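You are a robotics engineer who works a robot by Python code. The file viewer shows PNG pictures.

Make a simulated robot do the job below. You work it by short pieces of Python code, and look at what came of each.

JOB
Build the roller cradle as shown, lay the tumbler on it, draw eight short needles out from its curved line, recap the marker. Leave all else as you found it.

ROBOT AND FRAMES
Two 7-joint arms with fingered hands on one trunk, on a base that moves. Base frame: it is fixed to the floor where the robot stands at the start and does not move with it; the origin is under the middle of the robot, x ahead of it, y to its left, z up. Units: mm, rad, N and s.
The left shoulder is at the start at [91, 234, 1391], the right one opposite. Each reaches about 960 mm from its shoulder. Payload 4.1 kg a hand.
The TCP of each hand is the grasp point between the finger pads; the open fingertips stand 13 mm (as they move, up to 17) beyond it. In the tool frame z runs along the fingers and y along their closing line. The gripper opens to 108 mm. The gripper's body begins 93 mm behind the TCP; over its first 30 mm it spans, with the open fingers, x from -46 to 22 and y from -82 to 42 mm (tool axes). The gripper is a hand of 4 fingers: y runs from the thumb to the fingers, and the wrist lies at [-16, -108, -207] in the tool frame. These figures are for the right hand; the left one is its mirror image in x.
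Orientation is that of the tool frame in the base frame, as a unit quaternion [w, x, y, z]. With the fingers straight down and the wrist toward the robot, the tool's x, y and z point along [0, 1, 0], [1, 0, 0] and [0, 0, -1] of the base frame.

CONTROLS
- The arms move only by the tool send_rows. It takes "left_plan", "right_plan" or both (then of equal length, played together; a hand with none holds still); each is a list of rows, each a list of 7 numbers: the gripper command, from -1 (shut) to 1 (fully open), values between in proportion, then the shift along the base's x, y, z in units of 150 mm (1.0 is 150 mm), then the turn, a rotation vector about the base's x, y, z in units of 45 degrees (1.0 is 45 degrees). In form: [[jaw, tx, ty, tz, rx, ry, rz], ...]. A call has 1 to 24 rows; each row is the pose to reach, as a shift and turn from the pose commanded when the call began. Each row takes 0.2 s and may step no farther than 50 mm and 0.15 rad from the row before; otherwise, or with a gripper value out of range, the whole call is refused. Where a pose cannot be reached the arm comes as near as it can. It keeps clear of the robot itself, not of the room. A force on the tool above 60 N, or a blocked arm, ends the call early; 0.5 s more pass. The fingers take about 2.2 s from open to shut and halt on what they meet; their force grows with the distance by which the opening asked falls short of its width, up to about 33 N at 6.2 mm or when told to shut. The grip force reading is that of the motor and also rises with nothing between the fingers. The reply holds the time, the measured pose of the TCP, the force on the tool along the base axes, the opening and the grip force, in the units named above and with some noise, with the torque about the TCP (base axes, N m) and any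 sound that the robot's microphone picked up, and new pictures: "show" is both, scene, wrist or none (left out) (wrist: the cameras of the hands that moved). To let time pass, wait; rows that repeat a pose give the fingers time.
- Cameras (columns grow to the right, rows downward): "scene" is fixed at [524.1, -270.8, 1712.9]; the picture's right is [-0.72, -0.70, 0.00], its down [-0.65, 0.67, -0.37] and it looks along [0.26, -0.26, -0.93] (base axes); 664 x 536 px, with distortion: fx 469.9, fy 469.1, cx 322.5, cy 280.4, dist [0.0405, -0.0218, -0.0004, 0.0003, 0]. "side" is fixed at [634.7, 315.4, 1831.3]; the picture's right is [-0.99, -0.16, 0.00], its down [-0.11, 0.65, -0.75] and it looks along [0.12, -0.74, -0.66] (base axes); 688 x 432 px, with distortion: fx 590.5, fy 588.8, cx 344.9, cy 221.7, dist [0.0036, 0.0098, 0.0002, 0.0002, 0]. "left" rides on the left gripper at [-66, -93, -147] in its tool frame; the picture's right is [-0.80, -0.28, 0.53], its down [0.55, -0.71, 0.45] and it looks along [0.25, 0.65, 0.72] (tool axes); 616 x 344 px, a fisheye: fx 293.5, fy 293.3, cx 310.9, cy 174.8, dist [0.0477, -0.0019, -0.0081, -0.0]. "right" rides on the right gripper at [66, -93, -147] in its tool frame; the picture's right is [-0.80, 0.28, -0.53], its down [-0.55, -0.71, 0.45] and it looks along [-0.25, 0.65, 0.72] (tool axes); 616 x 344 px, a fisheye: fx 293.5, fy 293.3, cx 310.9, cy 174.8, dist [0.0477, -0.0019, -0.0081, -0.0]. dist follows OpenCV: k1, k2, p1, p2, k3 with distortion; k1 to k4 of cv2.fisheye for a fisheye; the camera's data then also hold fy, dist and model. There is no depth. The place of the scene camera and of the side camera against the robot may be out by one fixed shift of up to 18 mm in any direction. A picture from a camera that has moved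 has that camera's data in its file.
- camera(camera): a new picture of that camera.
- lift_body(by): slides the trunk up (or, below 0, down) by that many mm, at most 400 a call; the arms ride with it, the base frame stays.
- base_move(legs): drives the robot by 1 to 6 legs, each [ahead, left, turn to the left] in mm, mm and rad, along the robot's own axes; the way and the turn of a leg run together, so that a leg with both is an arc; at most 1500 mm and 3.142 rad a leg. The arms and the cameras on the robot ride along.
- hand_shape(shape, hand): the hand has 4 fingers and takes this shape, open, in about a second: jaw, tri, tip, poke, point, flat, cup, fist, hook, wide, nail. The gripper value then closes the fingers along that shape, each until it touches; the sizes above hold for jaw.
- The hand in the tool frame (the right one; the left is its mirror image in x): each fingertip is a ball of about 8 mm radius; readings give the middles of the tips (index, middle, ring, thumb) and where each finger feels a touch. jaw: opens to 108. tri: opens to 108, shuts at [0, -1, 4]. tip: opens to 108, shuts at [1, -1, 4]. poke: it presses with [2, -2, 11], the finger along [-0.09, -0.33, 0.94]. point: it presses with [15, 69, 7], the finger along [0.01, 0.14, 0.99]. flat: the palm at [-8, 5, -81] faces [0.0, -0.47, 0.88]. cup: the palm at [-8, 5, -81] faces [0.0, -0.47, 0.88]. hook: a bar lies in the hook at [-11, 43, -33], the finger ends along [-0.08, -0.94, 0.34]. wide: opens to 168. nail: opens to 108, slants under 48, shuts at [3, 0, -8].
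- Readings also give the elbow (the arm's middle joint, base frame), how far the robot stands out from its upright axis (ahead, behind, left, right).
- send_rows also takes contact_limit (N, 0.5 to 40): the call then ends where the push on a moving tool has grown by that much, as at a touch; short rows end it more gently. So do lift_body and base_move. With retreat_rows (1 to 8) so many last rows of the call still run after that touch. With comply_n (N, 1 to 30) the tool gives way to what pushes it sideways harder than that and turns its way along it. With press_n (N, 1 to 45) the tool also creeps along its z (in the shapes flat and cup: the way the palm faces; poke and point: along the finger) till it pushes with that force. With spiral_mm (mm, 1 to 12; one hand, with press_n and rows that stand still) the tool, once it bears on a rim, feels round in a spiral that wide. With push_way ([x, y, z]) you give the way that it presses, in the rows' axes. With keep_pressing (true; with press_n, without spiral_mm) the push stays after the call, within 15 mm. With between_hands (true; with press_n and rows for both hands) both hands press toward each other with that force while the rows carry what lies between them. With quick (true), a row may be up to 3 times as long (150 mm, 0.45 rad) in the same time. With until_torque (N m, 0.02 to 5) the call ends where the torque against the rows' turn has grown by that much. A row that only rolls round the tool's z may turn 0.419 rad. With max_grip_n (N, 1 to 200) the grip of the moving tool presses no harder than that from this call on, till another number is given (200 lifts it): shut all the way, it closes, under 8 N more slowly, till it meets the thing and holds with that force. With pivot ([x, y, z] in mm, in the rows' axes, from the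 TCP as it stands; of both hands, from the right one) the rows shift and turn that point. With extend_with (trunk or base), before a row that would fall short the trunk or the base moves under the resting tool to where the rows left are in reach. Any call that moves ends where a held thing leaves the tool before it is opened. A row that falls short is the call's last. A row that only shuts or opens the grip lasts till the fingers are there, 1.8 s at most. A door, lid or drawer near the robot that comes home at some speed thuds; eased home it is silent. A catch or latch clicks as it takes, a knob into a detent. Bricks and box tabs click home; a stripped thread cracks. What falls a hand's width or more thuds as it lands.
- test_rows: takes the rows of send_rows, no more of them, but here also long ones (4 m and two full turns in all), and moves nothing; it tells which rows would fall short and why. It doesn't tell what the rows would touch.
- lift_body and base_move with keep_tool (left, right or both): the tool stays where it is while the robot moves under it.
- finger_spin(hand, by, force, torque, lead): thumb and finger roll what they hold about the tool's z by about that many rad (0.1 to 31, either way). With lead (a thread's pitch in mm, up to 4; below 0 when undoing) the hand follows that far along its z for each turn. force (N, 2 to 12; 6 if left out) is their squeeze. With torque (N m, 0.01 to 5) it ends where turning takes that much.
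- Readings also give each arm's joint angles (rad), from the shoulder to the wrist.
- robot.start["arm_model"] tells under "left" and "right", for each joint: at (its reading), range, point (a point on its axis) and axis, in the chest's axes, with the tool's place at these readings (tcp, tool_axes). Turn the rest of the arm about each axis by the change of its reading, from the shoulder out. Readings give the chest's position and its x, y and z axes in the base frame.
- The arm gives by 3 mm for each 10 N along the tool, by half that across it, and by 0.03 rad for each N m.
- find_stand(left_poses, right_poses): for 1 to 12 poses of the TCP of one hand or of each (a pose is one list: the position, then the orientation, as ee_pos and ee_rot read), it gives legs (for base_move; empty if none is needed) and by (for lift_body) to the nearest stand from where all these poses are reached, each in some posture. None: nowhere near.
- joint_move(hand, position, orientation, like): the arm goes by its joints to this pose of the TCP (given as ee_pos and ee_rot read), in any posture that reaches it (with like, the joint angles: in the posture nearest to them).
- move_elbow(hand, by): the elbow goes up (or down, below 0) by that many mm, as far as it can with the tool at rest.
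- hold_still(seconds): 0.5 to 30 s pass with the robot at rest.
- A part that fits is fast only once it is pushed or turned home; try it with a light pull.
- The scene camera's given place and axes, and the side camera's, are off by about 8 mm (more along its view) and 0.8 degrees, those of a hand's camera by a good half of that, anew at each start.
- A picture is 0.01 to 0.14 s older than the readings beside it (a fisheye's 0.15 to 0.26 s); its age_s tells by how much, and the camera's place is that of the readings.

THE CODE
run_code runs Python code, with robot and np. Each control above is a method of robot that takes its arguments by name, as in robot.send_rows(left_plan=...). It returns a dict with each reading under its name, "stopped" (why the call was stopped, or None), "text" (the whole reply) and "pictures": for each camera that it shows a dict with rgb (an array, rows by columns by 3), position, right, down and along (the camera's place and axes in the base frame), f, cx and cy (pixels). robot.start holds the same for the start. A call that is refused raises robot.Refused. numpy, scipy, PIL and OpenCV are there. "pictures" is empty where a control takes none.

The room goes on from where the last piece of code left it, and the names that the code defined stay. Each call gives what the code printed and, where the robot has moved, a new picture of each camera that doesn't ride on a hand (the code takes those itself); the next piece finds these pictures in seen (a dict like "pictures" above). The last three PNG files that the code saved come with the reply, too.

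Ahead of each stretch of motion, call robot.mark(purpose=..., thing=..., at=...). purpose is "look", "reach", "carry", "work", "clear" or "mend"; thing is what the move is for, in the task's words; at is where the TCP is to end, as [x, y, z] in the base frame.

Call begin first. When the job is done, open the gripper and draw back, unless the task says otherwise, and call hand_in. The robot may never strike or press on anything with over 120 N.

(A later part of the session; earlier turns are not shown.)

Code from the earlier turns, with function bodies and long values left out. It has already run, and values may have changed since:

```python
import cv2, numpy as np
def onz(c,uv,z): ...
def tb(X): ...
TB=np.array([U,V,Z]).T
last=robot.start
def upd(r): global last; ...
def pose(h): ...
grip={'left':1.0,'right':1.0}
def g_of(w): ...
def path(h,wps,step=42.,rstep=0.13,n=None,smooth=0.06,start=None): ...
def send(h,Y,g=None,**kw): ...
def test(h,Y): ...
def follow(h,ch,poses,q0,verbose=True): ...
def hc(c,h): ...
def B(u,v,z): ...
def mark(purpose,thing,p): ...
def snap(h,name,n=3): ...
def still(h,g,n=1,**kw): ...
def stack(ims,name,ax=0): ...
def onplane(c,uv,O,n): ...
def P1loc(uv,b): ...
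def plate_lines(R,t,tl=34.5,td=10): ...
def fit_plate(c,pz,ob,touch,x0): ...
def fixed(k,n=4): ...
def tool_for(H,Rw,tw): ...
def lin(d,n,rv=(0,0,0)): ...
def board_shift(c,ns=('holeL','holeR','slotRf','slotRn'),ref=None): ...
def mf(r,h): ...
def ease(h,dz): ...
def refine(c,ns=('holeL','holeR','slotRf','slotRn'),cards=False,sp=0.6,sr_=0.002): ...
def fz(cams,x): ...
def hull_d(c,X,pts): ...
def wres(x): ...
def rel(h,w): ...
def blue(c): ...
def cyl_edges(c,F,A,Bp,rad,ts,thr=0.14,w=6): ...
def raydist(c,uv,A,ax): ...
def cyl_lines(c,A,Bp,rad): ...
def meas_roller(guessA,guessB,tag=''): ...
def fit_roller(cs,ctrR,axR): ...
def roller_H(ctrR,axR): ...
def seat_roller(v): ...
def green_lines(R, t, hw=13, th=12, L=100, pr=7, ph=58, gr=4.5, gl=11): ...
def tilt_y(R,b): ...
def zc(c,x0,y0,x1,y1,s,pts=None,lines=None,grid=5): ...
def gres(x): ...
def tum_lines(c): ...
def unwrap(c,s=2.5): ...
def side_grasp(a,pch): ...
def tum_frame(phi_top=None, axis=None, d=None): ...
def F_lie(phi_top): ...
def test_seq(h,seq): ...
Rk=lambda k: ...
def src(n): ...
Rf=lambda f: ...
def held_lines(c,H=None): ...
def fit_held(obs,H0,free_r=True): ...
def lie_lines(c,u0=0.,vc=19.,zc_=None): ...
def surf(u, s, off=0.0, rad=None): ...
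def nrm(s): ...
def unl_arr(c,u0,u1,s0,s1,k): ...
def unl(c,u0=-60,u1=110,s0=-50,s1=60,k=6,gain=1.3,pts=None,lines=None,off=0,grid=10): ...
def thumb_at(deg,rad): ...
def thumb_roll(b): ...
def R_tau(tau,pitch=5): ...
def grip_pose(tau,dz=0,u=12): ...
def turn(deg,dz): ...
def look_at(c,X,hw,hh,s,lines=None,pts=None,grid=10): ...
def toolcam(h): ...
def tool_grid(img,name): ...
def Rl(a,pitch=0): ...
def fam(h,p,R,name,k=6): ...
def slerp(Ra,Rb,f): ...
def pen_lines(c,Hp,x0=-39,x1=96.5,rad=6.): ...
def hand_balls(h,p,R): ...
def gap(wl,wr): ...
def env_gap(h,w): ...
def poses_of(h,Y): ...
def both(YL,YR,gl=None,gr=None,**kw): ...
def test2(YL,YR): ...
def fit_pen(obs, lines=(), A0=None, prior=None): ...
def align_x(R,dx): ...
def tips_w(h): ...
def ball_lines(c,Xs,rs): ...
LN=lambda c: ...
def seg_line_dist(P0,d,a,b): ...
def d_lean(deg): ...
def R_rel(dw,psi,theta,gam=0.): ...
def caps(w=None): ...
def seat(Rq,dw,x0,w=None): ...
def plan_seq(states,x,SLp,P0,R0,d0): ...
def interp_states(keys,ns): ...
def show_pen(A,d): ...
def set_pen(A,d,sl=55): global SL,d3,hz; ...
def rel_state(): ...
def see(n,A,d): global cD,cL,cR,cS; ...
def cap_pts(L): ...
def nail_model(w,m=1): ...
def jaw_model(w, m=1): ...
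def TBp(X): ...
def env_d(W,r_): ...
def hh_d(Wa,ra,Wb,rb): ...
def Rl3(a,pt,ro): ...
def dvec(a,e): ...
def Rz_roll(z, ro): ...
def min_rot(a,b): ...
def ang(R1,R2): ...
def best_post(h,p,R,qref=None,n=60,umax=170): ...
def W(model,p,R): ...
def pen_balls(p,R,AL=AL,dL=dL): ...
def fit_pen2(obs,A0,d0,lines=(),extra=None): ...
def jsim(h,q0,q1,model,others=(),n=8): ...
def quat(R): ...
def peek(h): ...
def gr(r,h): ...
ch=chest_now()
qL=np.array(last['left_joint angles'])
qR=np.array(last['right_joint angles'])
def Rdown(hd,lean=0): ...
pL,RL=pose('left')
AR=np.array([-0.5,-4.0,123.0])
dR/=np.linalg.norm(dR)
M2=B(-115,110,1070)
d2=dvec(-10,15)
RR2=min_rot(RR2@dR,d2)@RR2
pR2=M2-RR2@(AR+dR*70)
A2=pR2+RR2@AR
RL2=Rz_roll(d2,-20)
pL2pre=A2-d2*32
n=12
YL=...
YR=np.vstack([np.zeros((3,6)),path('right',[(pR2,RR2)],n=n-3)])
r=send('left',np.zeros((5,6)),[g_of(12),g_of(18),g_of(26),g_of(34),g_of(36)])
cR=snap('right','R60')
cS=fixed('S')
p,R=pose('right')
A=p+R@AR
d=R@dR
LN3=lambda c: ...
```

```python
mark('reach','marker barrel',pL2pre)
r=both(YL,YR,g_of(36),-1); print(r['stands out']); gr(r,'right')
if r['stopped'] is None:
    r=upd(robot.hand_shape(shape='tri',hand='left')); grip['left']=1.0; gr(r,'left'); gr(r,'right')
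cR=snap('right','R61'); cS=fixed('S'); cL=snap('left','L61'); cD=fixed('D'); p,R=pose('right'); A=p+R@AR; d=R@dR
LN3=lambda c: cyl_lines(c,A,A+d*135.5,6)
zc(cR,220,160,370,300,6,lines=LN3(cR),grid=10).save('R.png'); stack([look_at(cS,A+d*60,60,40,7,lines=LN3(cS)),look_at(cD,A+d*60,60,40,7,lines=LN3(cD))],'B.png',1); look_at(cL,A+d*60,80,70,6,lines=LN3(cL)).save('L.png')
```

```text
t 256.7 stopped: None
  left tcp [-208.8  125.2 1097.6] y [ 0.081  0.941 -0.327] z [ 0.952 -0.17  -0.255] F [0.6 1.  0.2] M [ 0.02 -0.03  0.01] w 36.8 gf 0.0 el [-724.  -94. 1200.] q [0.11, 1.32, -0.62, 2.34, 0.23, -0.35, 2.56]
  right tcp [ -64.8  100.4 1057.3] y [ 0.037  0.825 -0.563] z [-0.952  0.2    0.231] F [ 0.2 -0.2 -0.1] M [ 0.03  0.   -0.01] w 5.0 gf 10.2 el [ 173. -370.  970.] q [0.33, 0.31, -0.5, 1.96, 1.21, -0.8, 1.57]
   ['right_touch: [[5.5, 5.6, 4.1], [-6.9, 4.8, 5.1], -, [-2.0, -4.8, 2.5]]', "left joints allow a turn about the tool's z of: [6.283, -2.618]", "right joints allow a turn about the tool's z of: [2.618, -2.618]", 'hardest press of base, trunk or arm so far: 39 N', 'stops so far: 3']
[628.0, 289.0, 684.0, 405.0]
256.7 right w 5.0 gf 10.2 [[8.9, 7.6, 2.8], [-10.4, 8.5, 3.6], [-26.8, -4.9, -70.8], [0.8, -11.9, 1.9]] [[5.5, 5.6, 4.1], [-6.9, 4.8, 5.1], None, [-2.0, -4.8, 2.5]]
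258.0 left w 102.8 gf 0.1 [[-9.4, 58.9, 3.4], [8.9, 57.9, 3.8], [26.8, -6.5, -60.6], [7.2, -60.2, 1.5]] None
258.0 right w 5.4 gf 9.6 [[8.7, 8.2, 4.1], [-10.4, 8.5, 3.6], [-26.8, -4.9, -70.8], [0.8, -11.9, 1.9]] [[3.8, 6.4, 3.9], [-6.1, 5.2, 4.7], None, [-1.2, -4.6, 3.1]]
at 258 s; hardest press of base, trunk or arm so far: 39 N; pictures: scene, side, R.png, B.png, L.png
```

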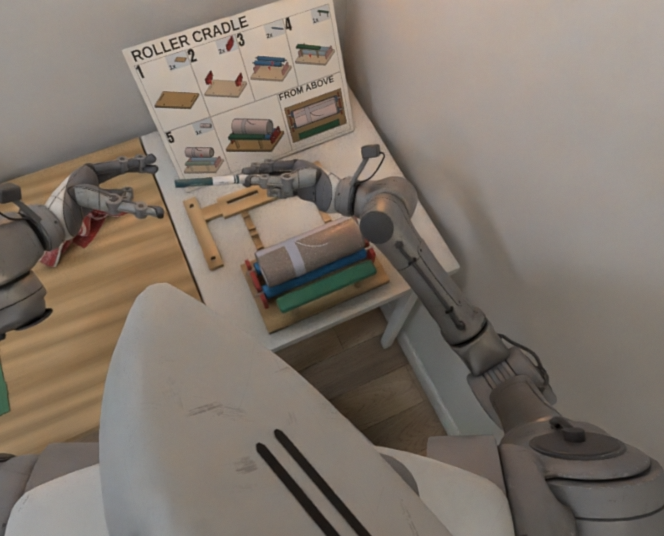

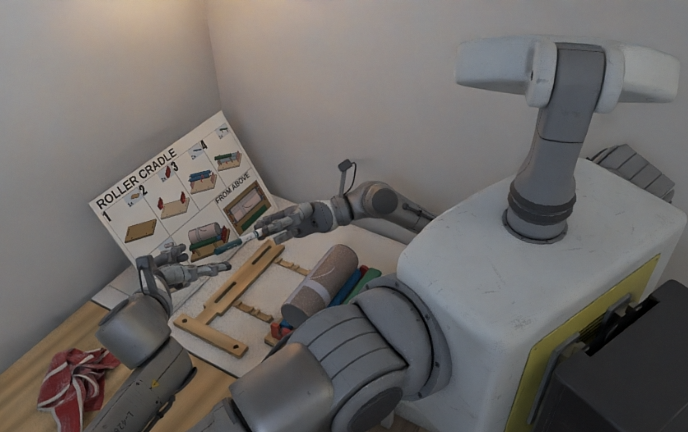

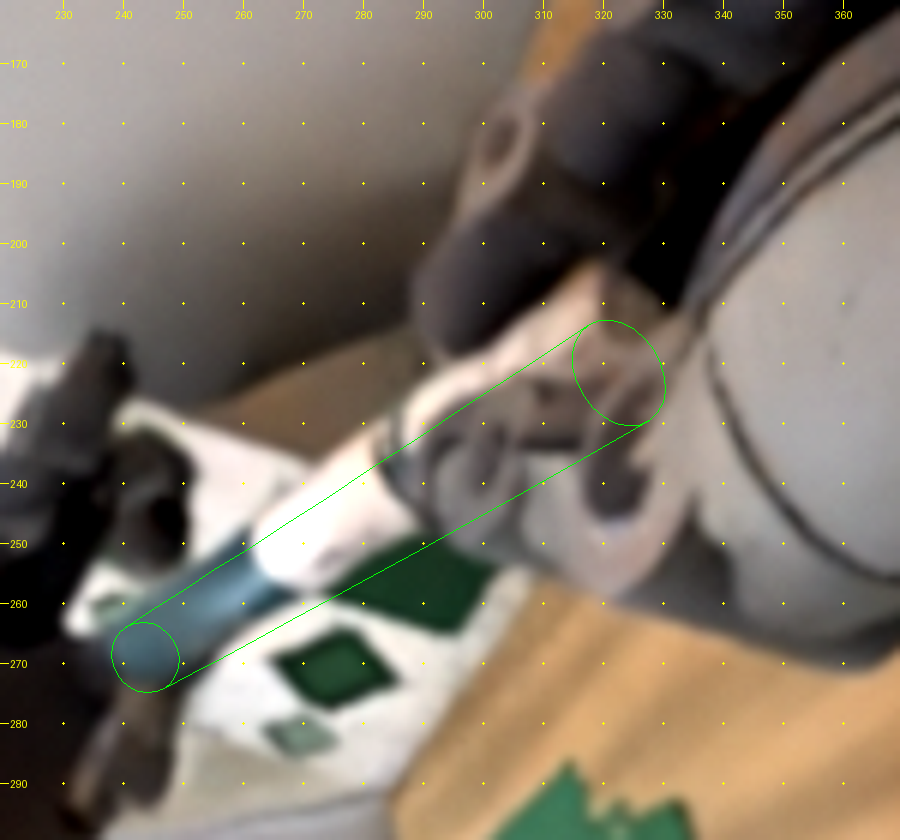

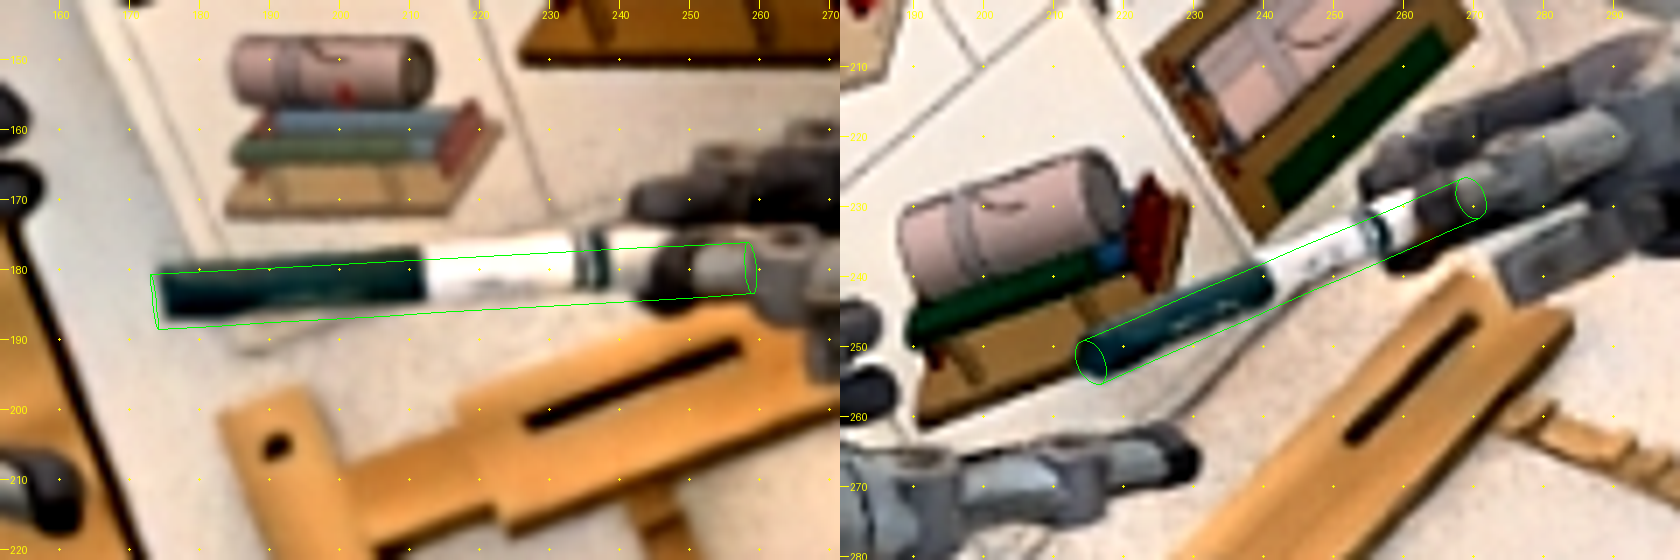

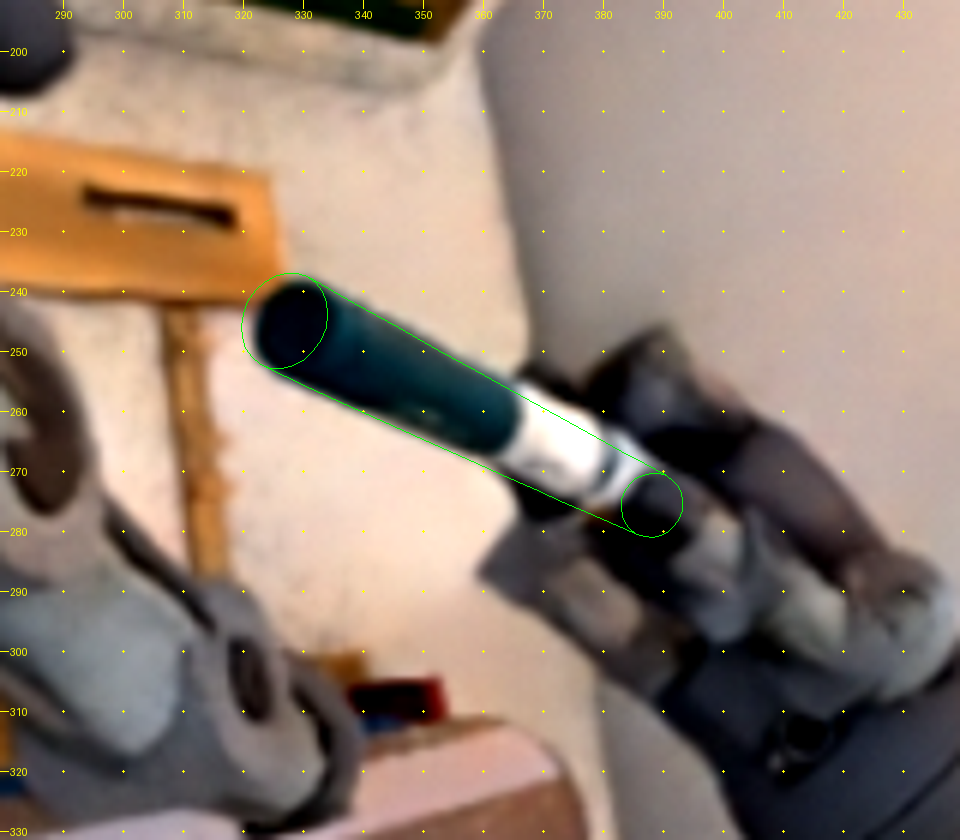

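```python
A9,d9=fit_pen2([(cS,(174.7,183.2),0,0.7),(cS,(212.2,180.5),58,0.7),(cS,(237,178.5),98.5,1.0),(cD,(215.5,252.0),0,1),(cD,(255.5,233.8),98.5,1.2),(cL,(328,245.5),0,1),(cL,(377.5,268.5),98.5,2),(cR,(288.5,237),98.5,3)],A,d,
   lines=[(cL,(360,261),0.7)])
show_pen(A9,d9)
RL3=min_rot(pose('left')[1][:,2],d9)@pose('left')[1]
pL3=A9+d9*73-RL3@np.array([0.8,0.4,4.0])
YL=path('left',[(pL3,RL3)],step=20); print(len(YL),tb(pL3))
ws=np.interp(np.arange(len(YL)),[0,len(YL)-2],[85,32])
pb=(A9+np.linspace(4,131.5,30)[:,None]*d9,np.full(30,6.0)); wr=W(jaw_model(6),*pose('right'))
for (p,R),w in zip(poses_of('left',YL),ws):
    wl=W(jaw_model(w,-1),p,R); print(tb(p).round(),round(w),'pen',round(hh_d(*wl,*pb),1),'right',round(hh_d(*wr,*wl)))
if test('left',YL):
    mark('reach','marker barrel',pL3)
    r=send('left',YL,[g_of(w) for w in ws]); gr(r,'left'); gr(r,'right')
    cR=snap('right','R62'); cS=fixed('S'); cL=snap('left','L62'); A,d=A9,d9
    LN3=lambda c: cyl_lines(c,A,A+d*135.5,6)+ball_lines(c,tips_w('left')[[0,1,3]],[8,8,8])
    zc(cR,200,190,340,320,6,lines=LN3(cR),grid=10).save('R.png'); look_at(cS,A+d*60,60,40,8,lines=LN3(cS)).save('B.png'); look_at(cL,A+d*60,80,70,6,lines=LN3(cL)).save('L.png')
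```

```text
fit [-0.475 -1.337  0.12  -0.011 -0.02 ] res [-0.4  1.6 -0.2  1.2  0.2  0.9  0.4 -0.2  0.2 -0.4  0.3 -0.6  0.5 -0.2  0.9  0.   1.5]
0 [-180.7  121.5 1087.7] 50 [-132.7  113.8 1075.9] 98.5 [ -86.2  106.3 1064.4] 135.5 [ -50.7  100.6 1055.7] 
R: 0 [  0.   -4.  121.7] 68 [ 1.6 -1.2 53.8] 98.5 [ 2.3  0.1 23.3] 110 [ 2.5  0.5 11.8] 135.5 [  3.1   1.6 -13.7] 
L: 0 [ 1.8  1.9 29.7] 20 [ 1.3  2.1 49.7] 30 [ 1.1  2.2 59.6] 40 [ 0.8  2.3 69.6] 50 [ 0.6  2.4 79.6] 60 [ 0.3  2.5 89.6] 68 [ 0.2  2.5 97.6] 98.5 [ -0.6   2.8 128.1] 
d [ 0.959 -0.154 -0.236] lean 76.3 dL [-0.02  0.01  1.  ] gL [0.94 0.33 0.02] dR [ 0.02  0.04 -1.  ] gR [-0.82  0.57  0.01]
7 [-114.31548395  110.70332627 1072.27525463]
[-201.  124. 1096.] 85 pen 40.2 right 125
[-185.  122. 1091.] 74 pen 30.9 right 108
[-169.  119. 1087.] 64 pen 25.7 right 91
[-153.  117. 1083.] 53 pen 20.8 right 73
[-137.  114. 1078.] 43 pen 15.5 right 56
[-122.  112. 1074.] 32 pen 9.4 right 38
[-114.  111. 1072.] 32 pen 2.7 right 31
test: every row is in reach
t 259.9 stopped: None
  left tcp [-116.6  111.8 1069.8] y [ 0.069  0.943 -0.324] z [ 0.958 -0.153 -0.244] F [ 0.3  0.3 -0.6] M [ 0.01 -0.02 -0.01] w 33.7 gf 0.0 el [-650.  -57. 1107.] q [0.3, 1.03, -0.81, 2.3, 0.1, -0.6, 2.56]
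   ['right_touch: [[4.3, 6.2, 4.2], [-5.7, 4.7, 5.6], -, [-1.1, -4.9, 3.0]]', "left joints allow a turn about the tool's z of: [6.283, -2.618]", 'hardest press of base, trunk or arm so far: 39 N', 'stops so far: 3']
259.9 left w 33.7 gf 0.0 [[-9.3, 24.2, 4.7], [9.6, 22.9, 4.0], [26.8, -6.5, -60.6], [0.6, -24.4, 3.1]] None
259.9 right w 5.9 gf 9.5 [[8.7, 8.2, 4.1], [-10.4, 8.5, 3.6], [-26.8, -4.9, -70.8], [0.8, -11.9, 1.9]] [[4.3, 6.2, 4.2], [-5.7, 4.7, 5.6], None, [-1.1, -4.9, 3.0]]
at 260 s; hardest press of base, trunk or arm so far: 39 N; pictures: scene, side, R.png, B.png, L.png
```

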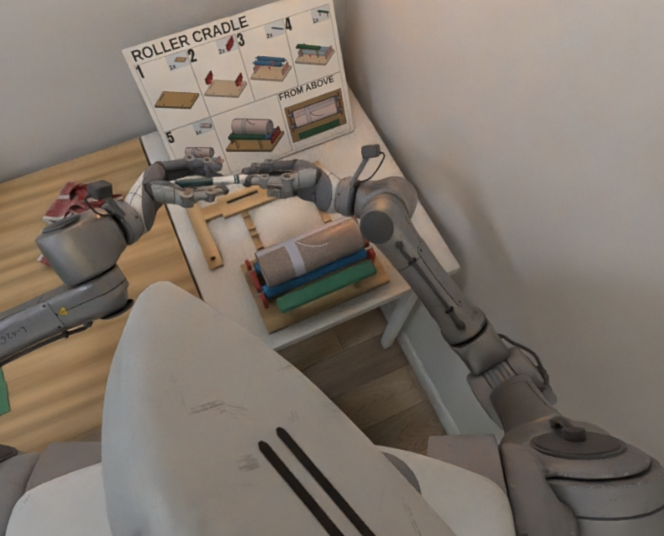

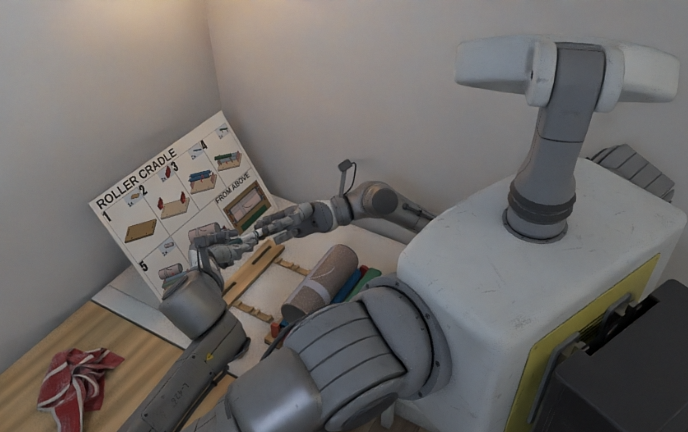

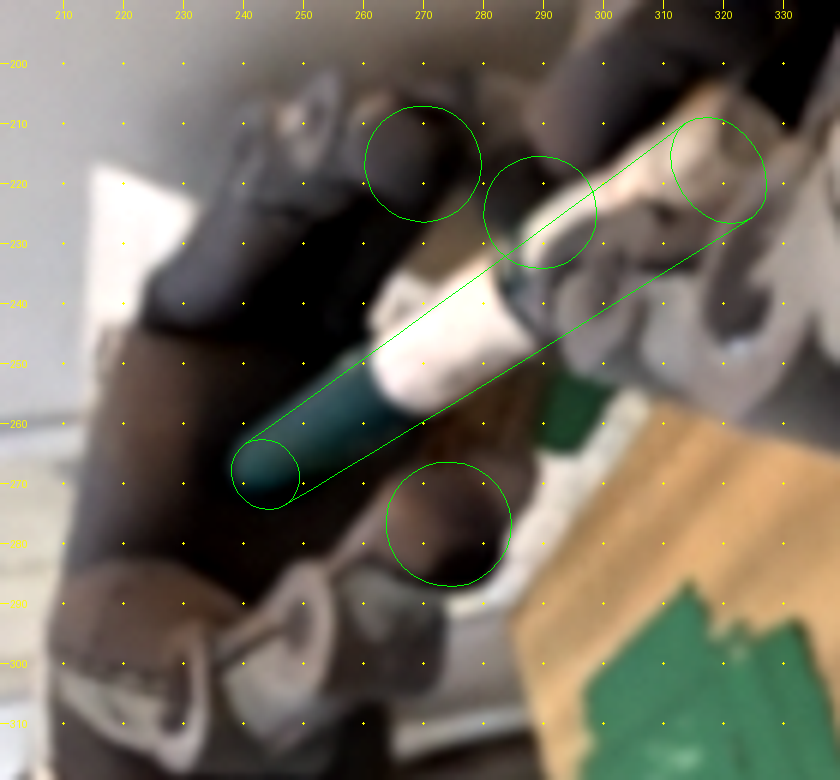

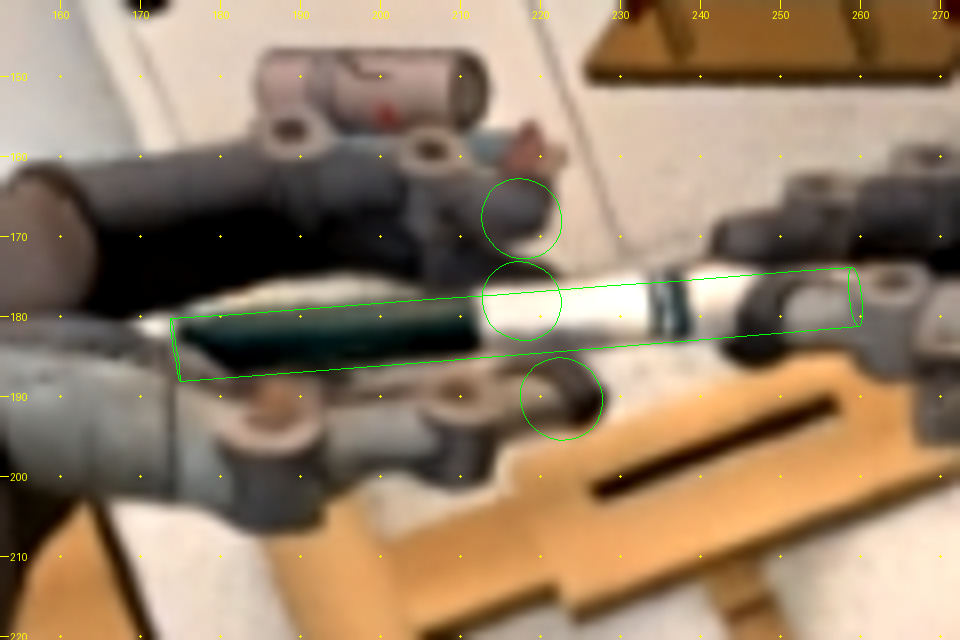

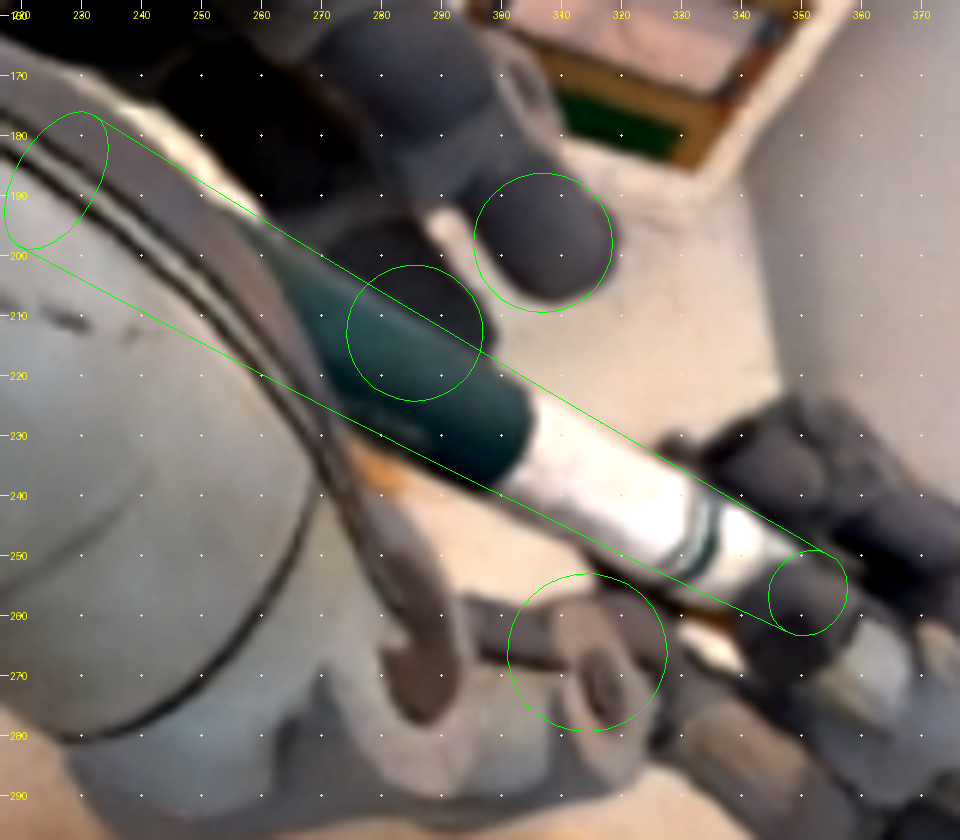

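```python
p,R=pose('left'); s_=((p+R@np.array([0,0,4.]))-A9)@d9; c_=R.T@(A9+d9*s_-p); print('s',s_,'pen centre in tool',c_)
dp=R@np.array([c_[0]-0.8+0.3,c_[1]-0.4-0.5,2.0]); print(TB.T@dp)
Y=np.array([np.r_[dp*0.6,0,0,0],np.r_[dp,0,0,0],np.r_[dp,0,0,0],np.r_[dp,0,0,0]])
r=send('left',Y,[g_of(26),g_of(20),g_of(18),-1],max_grip_n=6); gr(r,'left'); gr(r,'right')
cR=snap('right','R63'); cS=fixed('S'); cL=snap('left','L63')
zc(cR,200,190,340,320,6,lines=LN3(cR),grid=10).save('R.png'); look_at(cL,A+d*60,80,70,6,lines=LN3(cL)).save('L.png')
```

```text
s 71.26171591059648 pen centre in tool [-1.78307708 -1.29359485  3.98385754]
[ 2.40375201 -1.70507985  2.31062293]
t 262.1 stopped: None
  left tcp [-114.1  111.7 1072.9] y [ 0.069  0.943 -0.324] z [ 0.958 -0.153 -0.244] F [ 0.6 -0.4  0.3] M [ 0.02  0.02 -0.01] w 7.2 gf 6.1 el [-652.  -55. 1113.] q [0.3, 1.02, -0.81, 2.31, 0.11, -0.61, 2.56]
   ['left_mean force: [0.18, -0.07, 0.22]', 'left_touch: [[-2.2, 2.5, 2.8], [6.6, 6.0, 3.1], -, [1.0, -6.7, 3.1]]', 'right_mean force: [-0.14, -0.23, 0.13]', 'right_touch: [[3.6, 6.2, 4.2], [-6.5, 5.1, 4.4], -, [-1.2, -5.1, 3.1]]', "left joints allow a turn about the tool's z of: [6.283, -2.618]", 'hardest press of base, trunk or arm so far: 39 N', 'stops so far: 3']
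262.1 left w 7.2 gf 6.1 [[-9.1, 4.4, 4.3], [9.5, 12.6, 4.2], [27.1, -7.8, -60.3], [-0.1, -12.7, 2.6]] [[-2.2, 2.5, 2.8], [6.6, 6.0, 3.1], None, [1.0, -6.7, 3.1]]
262.1 right w 5.6 gf 10.2 [[8.7, 8.2, 4.1], [-10.4, 8.5, 3.6], [-26.8, -4.9, -70.8], [0.8, -11.9, 1.9]] [[3.6, 6.2, 4.2], [-6.5, 5.1, 4.4], None, [-1.2, -5.1, 3.1]]
at 262 s; hardest press of base, trunk or arm so far: 39 N; pictures: scene, side, R.png, L.png
```

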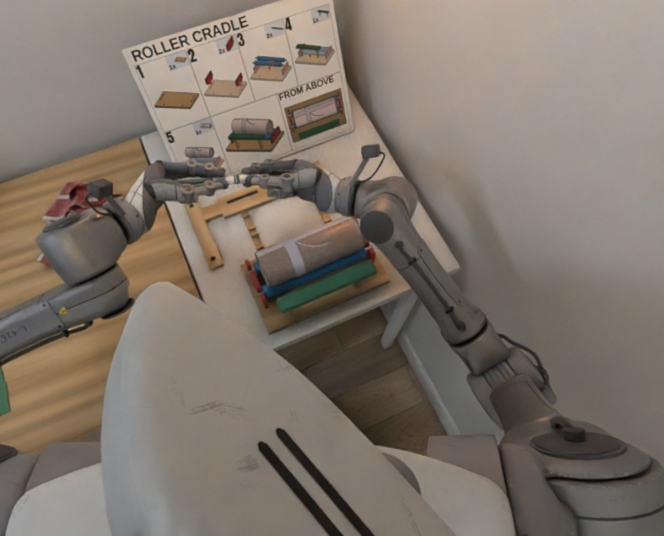

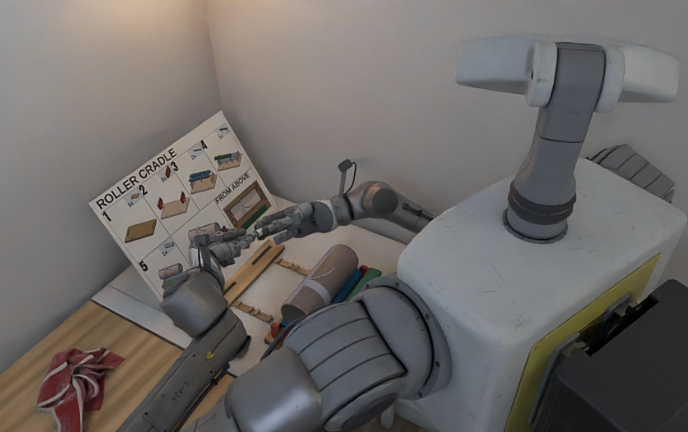

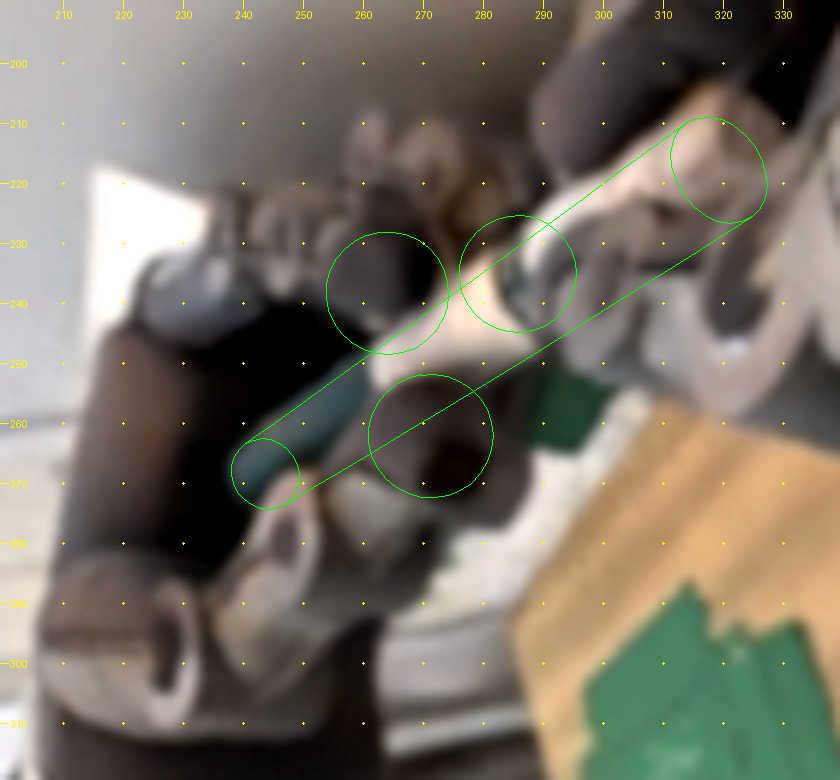

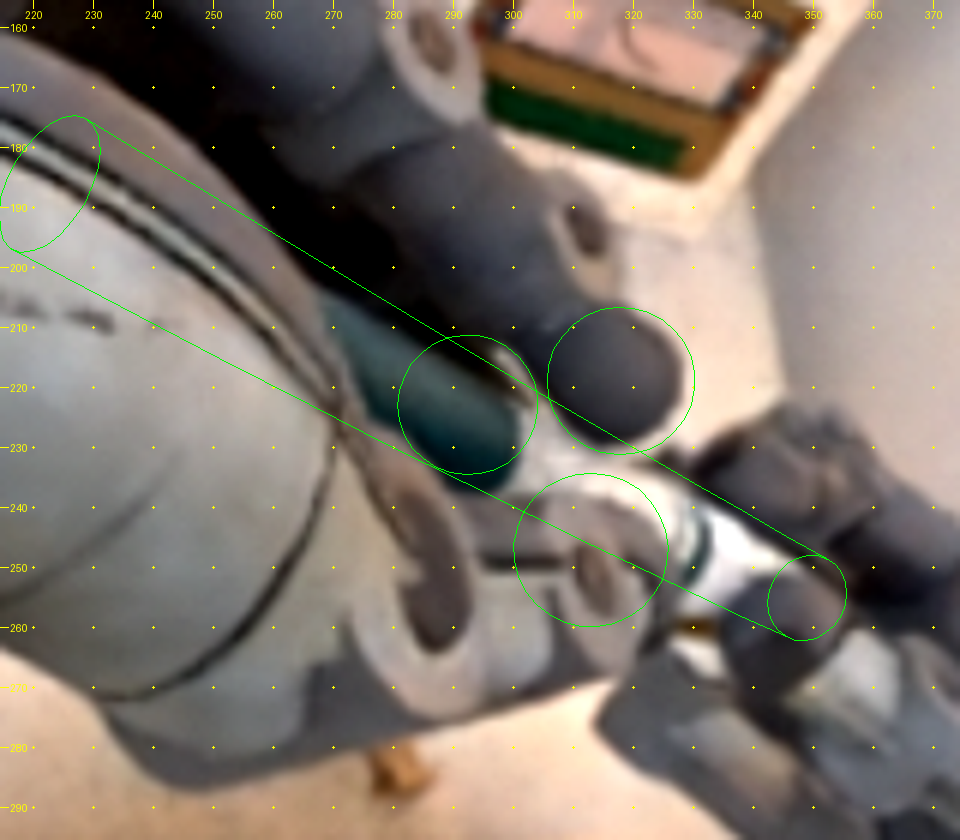

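```python
p,R=pose('left'); dp=R@np.array([3.2,-0.2,0.])
mark('mend','marker barrel',p+dp)
Y=np.array([np.zeros(6),np.r_[dp*0.7,0,0,0],np.r_[dp,0,0,0],np.r_[dp,0,0,0],np.r_[dp,0,0,0]])
r=send('left',Y,[g_of(17),g_of(17),g_of(17),g_of(17),-1],max_grip_n=6); gr(r,'left'); gr(r,'right')
def circ(h):
    T=np.array(last[h+'_fingertips'])[[0,1,3]]; a=2*(T[1:,:2]-T[0,:2]); b=(T[1:,:2]**2).sum(1)-(T[0,:2]**2).sum(); c=np.linalg.solve(a,b)
    an=np.degrees(np.arctan2(T[:,1]-c[1],T[:,0]-c[0]))%360; print(h,'centre',c.round(1),'r',np.linalg.norm(T[0,:2]-c).round(1),'angles',an.round(),'z',T[:,2]); return c
circ('left'); circ('right')
cR=snap('right','R64'); cL=snap('left','L64')
zc(cR,200,190,340,320,6,lines=LN3(cR),grid=10).save('R.png'); look_at(cL,A+d*60,80,70,6,lines=LN3(cL)).save('L.png')
```

```text
t 264.9 stopped: None
  left tcp [-114.1  109.3 1070.6] y [ 0.069  0.943 -0.324] z [ 0.958 -0.153 -0.244] F [-0.3  0.8  0.1] M [-0.03  0.05 -0.01] w 8.0 gf 3.6 el [-650.  -58. 1109.] q [0.29, 1.02, -0.81, 2.31, 0.1, -0.61, 2.56]
   ['left_mean force: [0.35, -0.03, -0.15]', 'left_touch: [[-4.6, 3.4, 5.5], -, -, -]', 'right_mean force: [-0.15, -0.29, 0.02]', 'right_touch: [[4.3, 5.8, 4.0], [-5.8, 5.2, 5.0], -, [-0.7, -5.0, 4.2]]', "left joints allow a turn about the tool's z of: [6.283, -2.618]", 'hardest press of base, trunk or arm so far: 39 N', 'stops so far: 3']
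264.9 left w 8.0 gf 3.6 [[-9.8, 5.4, 5.3], [8.7, 9.8, 4.0], [27.4, -8.6, -58.6], [0.1, -15.7, 2.7]] [[-4.6, 3.4, 5.5], None, None, None]
264.9 right w 5.7 gf 10.1 [[8.7, 8.2, 4.1], [-10.4, 8.5, 3.6], [-26.8, -4.9, -70.8], [0.8, -11.9, 1.9]] [[4.3, 5.8, 4.0], [-5.8, 5.2, 5.0], None, [-0.7, -5.0, 4.2]]
left centre [ 1.7 -2.1] r 13.7 angles [147.  60. 263.] z [5.3 4.  2.7]
right centre [-1.   0.4] r 12.4 angles [ 39. 139. 278.] z [4.1 3.6 1.9]
at 265 s; hardest press of base, trunk or arm so far: 39 N; pictures: scene, side, R.png, L.png
```

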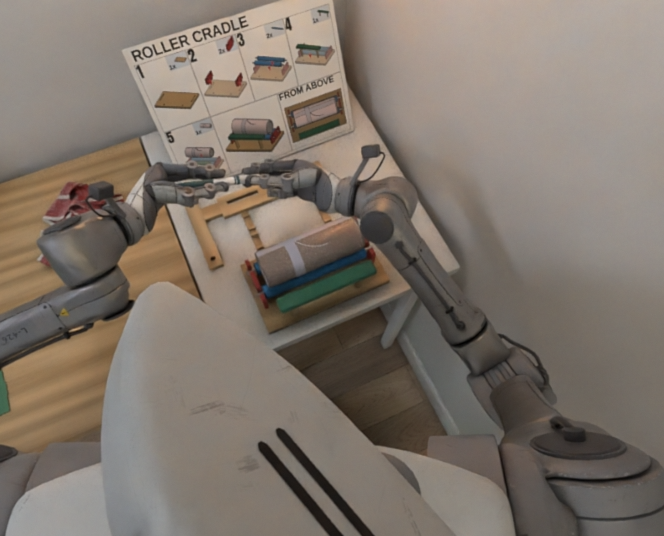

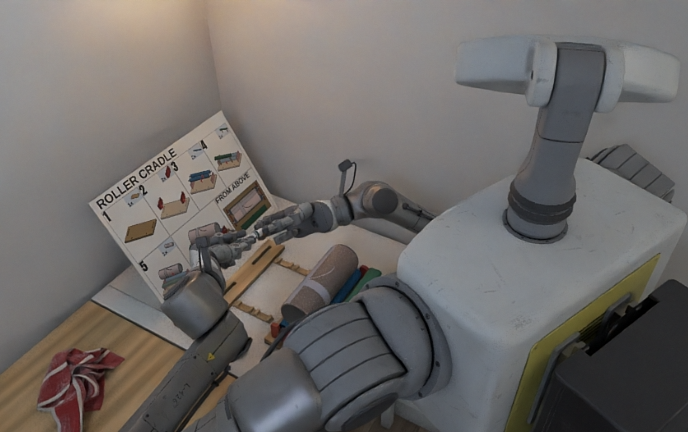

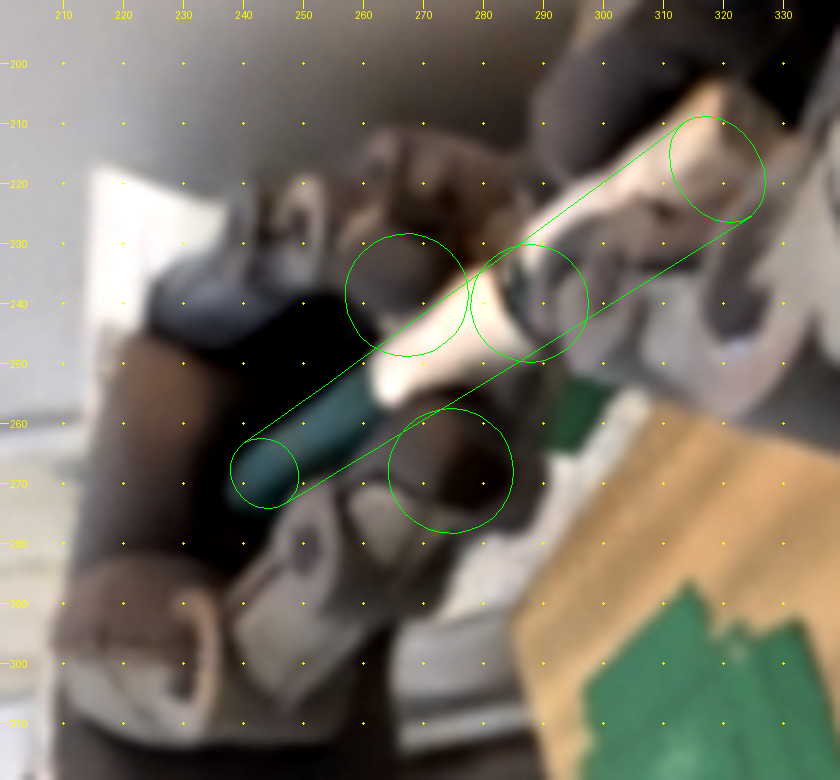

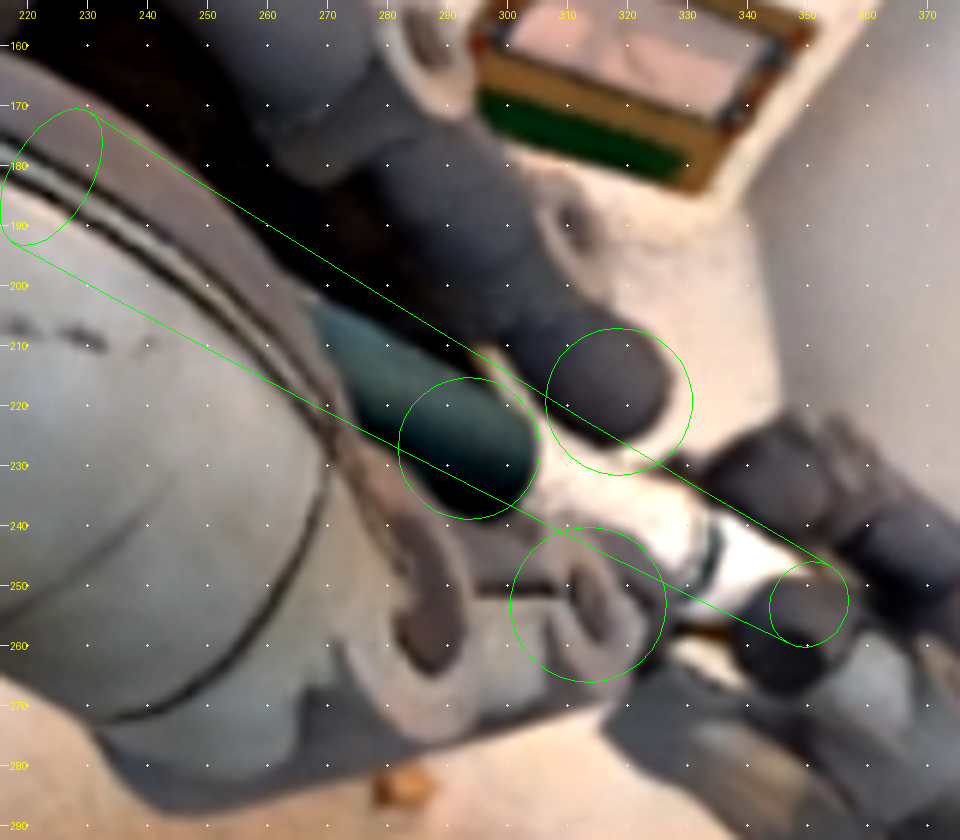

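```python
r=still('left',-1,4,max_grip_n=11); gr(r,'left'); gr(r,'right'); circ('left'); circ('right')
cR=snap('right','R65'); cL=snap('left','L65')
zc(cR,200,190,340,320,6,lines=LN3(cR),grid=10).save('R.png'); look_at(cL,A+d*60,80,70,6,lines=LN3(cL)).save('L.png')
```

```text
t 266.1 stopped: None
  left tcp [-114.1  109.2 1071. ] y [ 0.068  0.943 -0.325] z [ 0.958 -0.153 -0.243] F [0.7 1.1 0.6] M [0.03 0.   0.03] w 4.5 gf 10.9 el [-650.  -58. 1109.] q [0.29, 1.02, -0.81, 2.31, 0.1, -0.61, 2.56]
   ['left_mean force: [0.46, 0.15, 0.23]', 'left_touch: [[-4.3, 3.8, 4.1], [5.6, 4.6, 4.9], -, [1.3, -5.2, 3.1]]', 'right_mean force: [-0.22, 0.09, 0.13]', 'right_touch: [[4.8, 6.3, 4.2], [-5.2, 5.6, 8.1], -, [-2.1, -5.5, 3.3]]', "left joints allow a turn about the tool's z of: [6.283, -2.618]", 'hardest press of base, trunk or arm so far: 39 N', 'stops so far: 3']
266.1 left w 4.5 gf 10.9 [[-9.0, 6.1, 3.6], [9.4, 8.8, 5.1], [26.9, -6.2, -70.6], [-0.6, -11.7, 3.3]] [[-4.3, 3.8, 4.1], [5.6, 4.6, 4.9], None, [1.3, -5.2, 3.1]]
266.1 right w 5.6 gf 9.9 [[8.7, 8.2, 4.1], [-8.8, 9.2, 4.1], [-26.8, -4.9, -70.8], [0.8, -11.9, 1.9]] [[4.8, 6.3, 4.2], [-5.2, 5.6, 8.1], None, [-2.1, -5.5, 3.3]]
left centre [1.3 0.1] r 11.9 angles [150.  47. 261.] z [3.6 5.1 3.3]
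right centre [-0.5  0.2] r 12.2 angles [ 41. 133. 276.] z [4.1 4.1 1.9]
at 266 s; hardest press of base, trunk or arm so far: 39 N; pictures: scene, side, R.png, L.png
```

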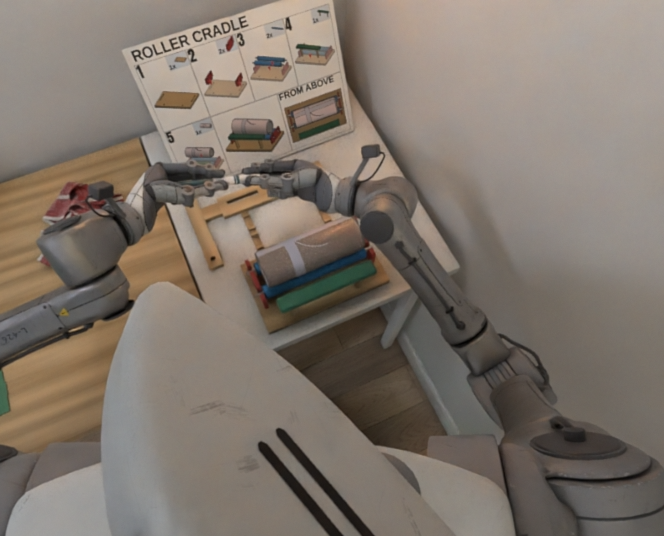

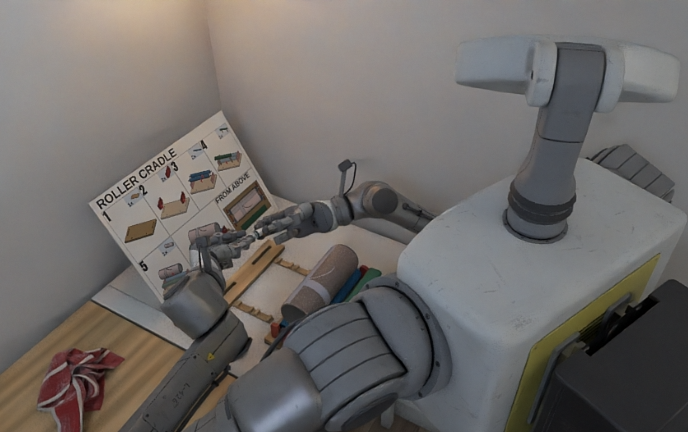

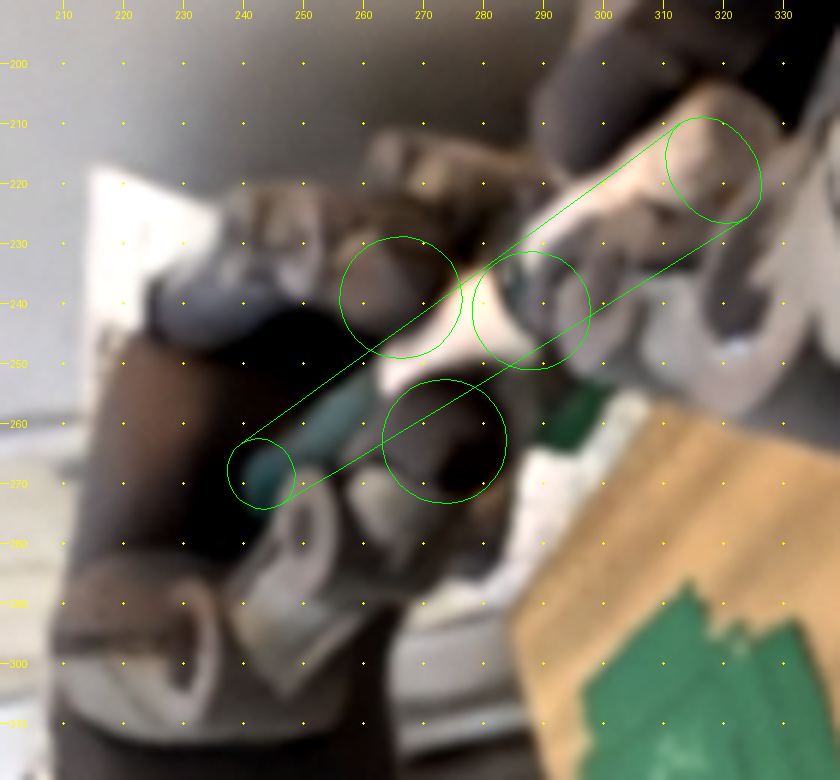

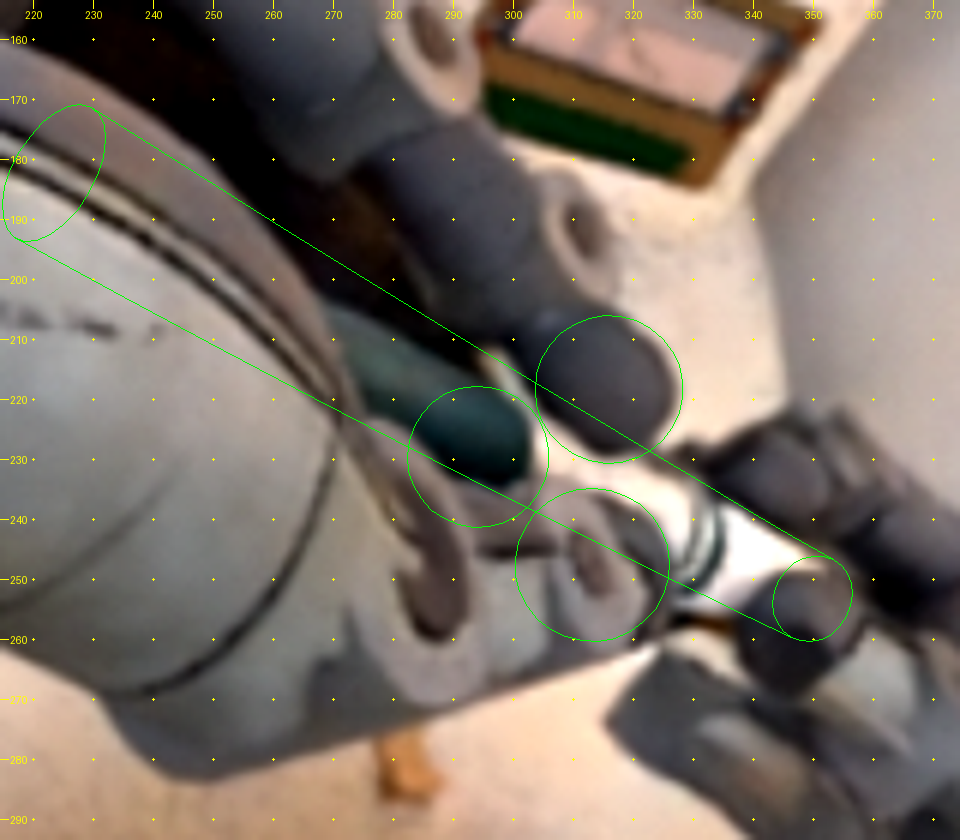

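```python
CAPL=pose('left'); CAPR=pose('right')
gLc=CAPL[0]+CAPL[1]@np.array([1.3,0.1,4.]); gRc=CAPR[0]+CAPR[1]@np.array([-0.6,0.3,4.])
dd=gRc-gLc; print('grip dist',np.linalg.norm(dd),TB.T@dd/np.linalg.norm(dd),TB.T@d9)
dP=d9+dd/np.linalg.norm(dd); dP/=np.linalg.norm(dP)
mark('work','marker (pull the cap off)',CAPL[0]-dP*45)
Y=np.array([np.r_[-dP*s,0,0,0] for s in np.linspace(1.5,15,10)])
r=send('left',Y,-1,contact_limit=11); gr(r,'left'); gr(r,'right'); print(r.get('heard'),'axial F',np.array(r['left_force'])@dP,np.array(r['right_force'])@dP)
cR=snap('right','R66'); cL=snap('left','L66'); cS=fixed('S')
zc(cR,200,190,340,320,6,grid=10).save('R.png'); zc(cL,260,190,400,300,7,grid=10).save('L.png'); look_at(cS,A+d*90,50,30,10).save('B.png')
```

```text
grip dist 44.34162413722753 [ 0.94962432 -0.16764677 -0.26477954] [ 0.95940073 -0.15377255 -0.23644076]
t 268.6 stopped: None
  left tcp [-130.1  111.7 1075. ] y [ 0.069  0.943 -0.326] z [ 0.957 -0.155 -0.244] F [-0.6  0.5 -0.1] M [ 0.01  0.04 -0.02] w 3.9 gf 11.5 el [-662.  -64. 1121.] q [0.26, 1.06, -0.78, 2.32, 0.12, -0.58, 2.55]
   ['left_touch: [[-4.0, 2.9, 3.9], [6.8, 4.9, 4.7], -, [1.2, -5.8, 3.6]]', 'right_touch: [[3.3, 5.6, 4.5], [-6.3, 5.3, 4.9], -, [-0.8, -4.5, 4.2]]', "left joints allow a turn about the tool's z of: [6.283, -2.618]", 'heard: pop', 'hardest press of base, trunk or arm so far: 39 N', 'stops so far: 3']
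268.6 left w 3.9 gf 11.5 [[-9.6, 5.9, 4.3], [10.3, 8.5, 3.5], [27.0, -3.9, -71.1], [-1.3, -12.3, 2.7]] [[-4.0, 2.9, 3.9], [6.8, 4.9, 4.7], None, [1.2, -5.8, 3.6]]
268.6 right w 3.4 gf 9.6 [[8.7, 8.2, 4.1], [-9.8, 8.9, 4.7], [-26.8, -4.9, -70.8], [0.8, -11.9, 1.9]] [[3.3, 5.6, 4.5], [-6.3, 5.3, 4.9], None, [-0.8, -4.5, 4.2]]
pop axial F -0.6517777772988541 0.44860036369530987
at 269 s; hardest press of base, trunk or arm so far: 39 N; pictures: scene, side, R.png, L.png, B.png
```

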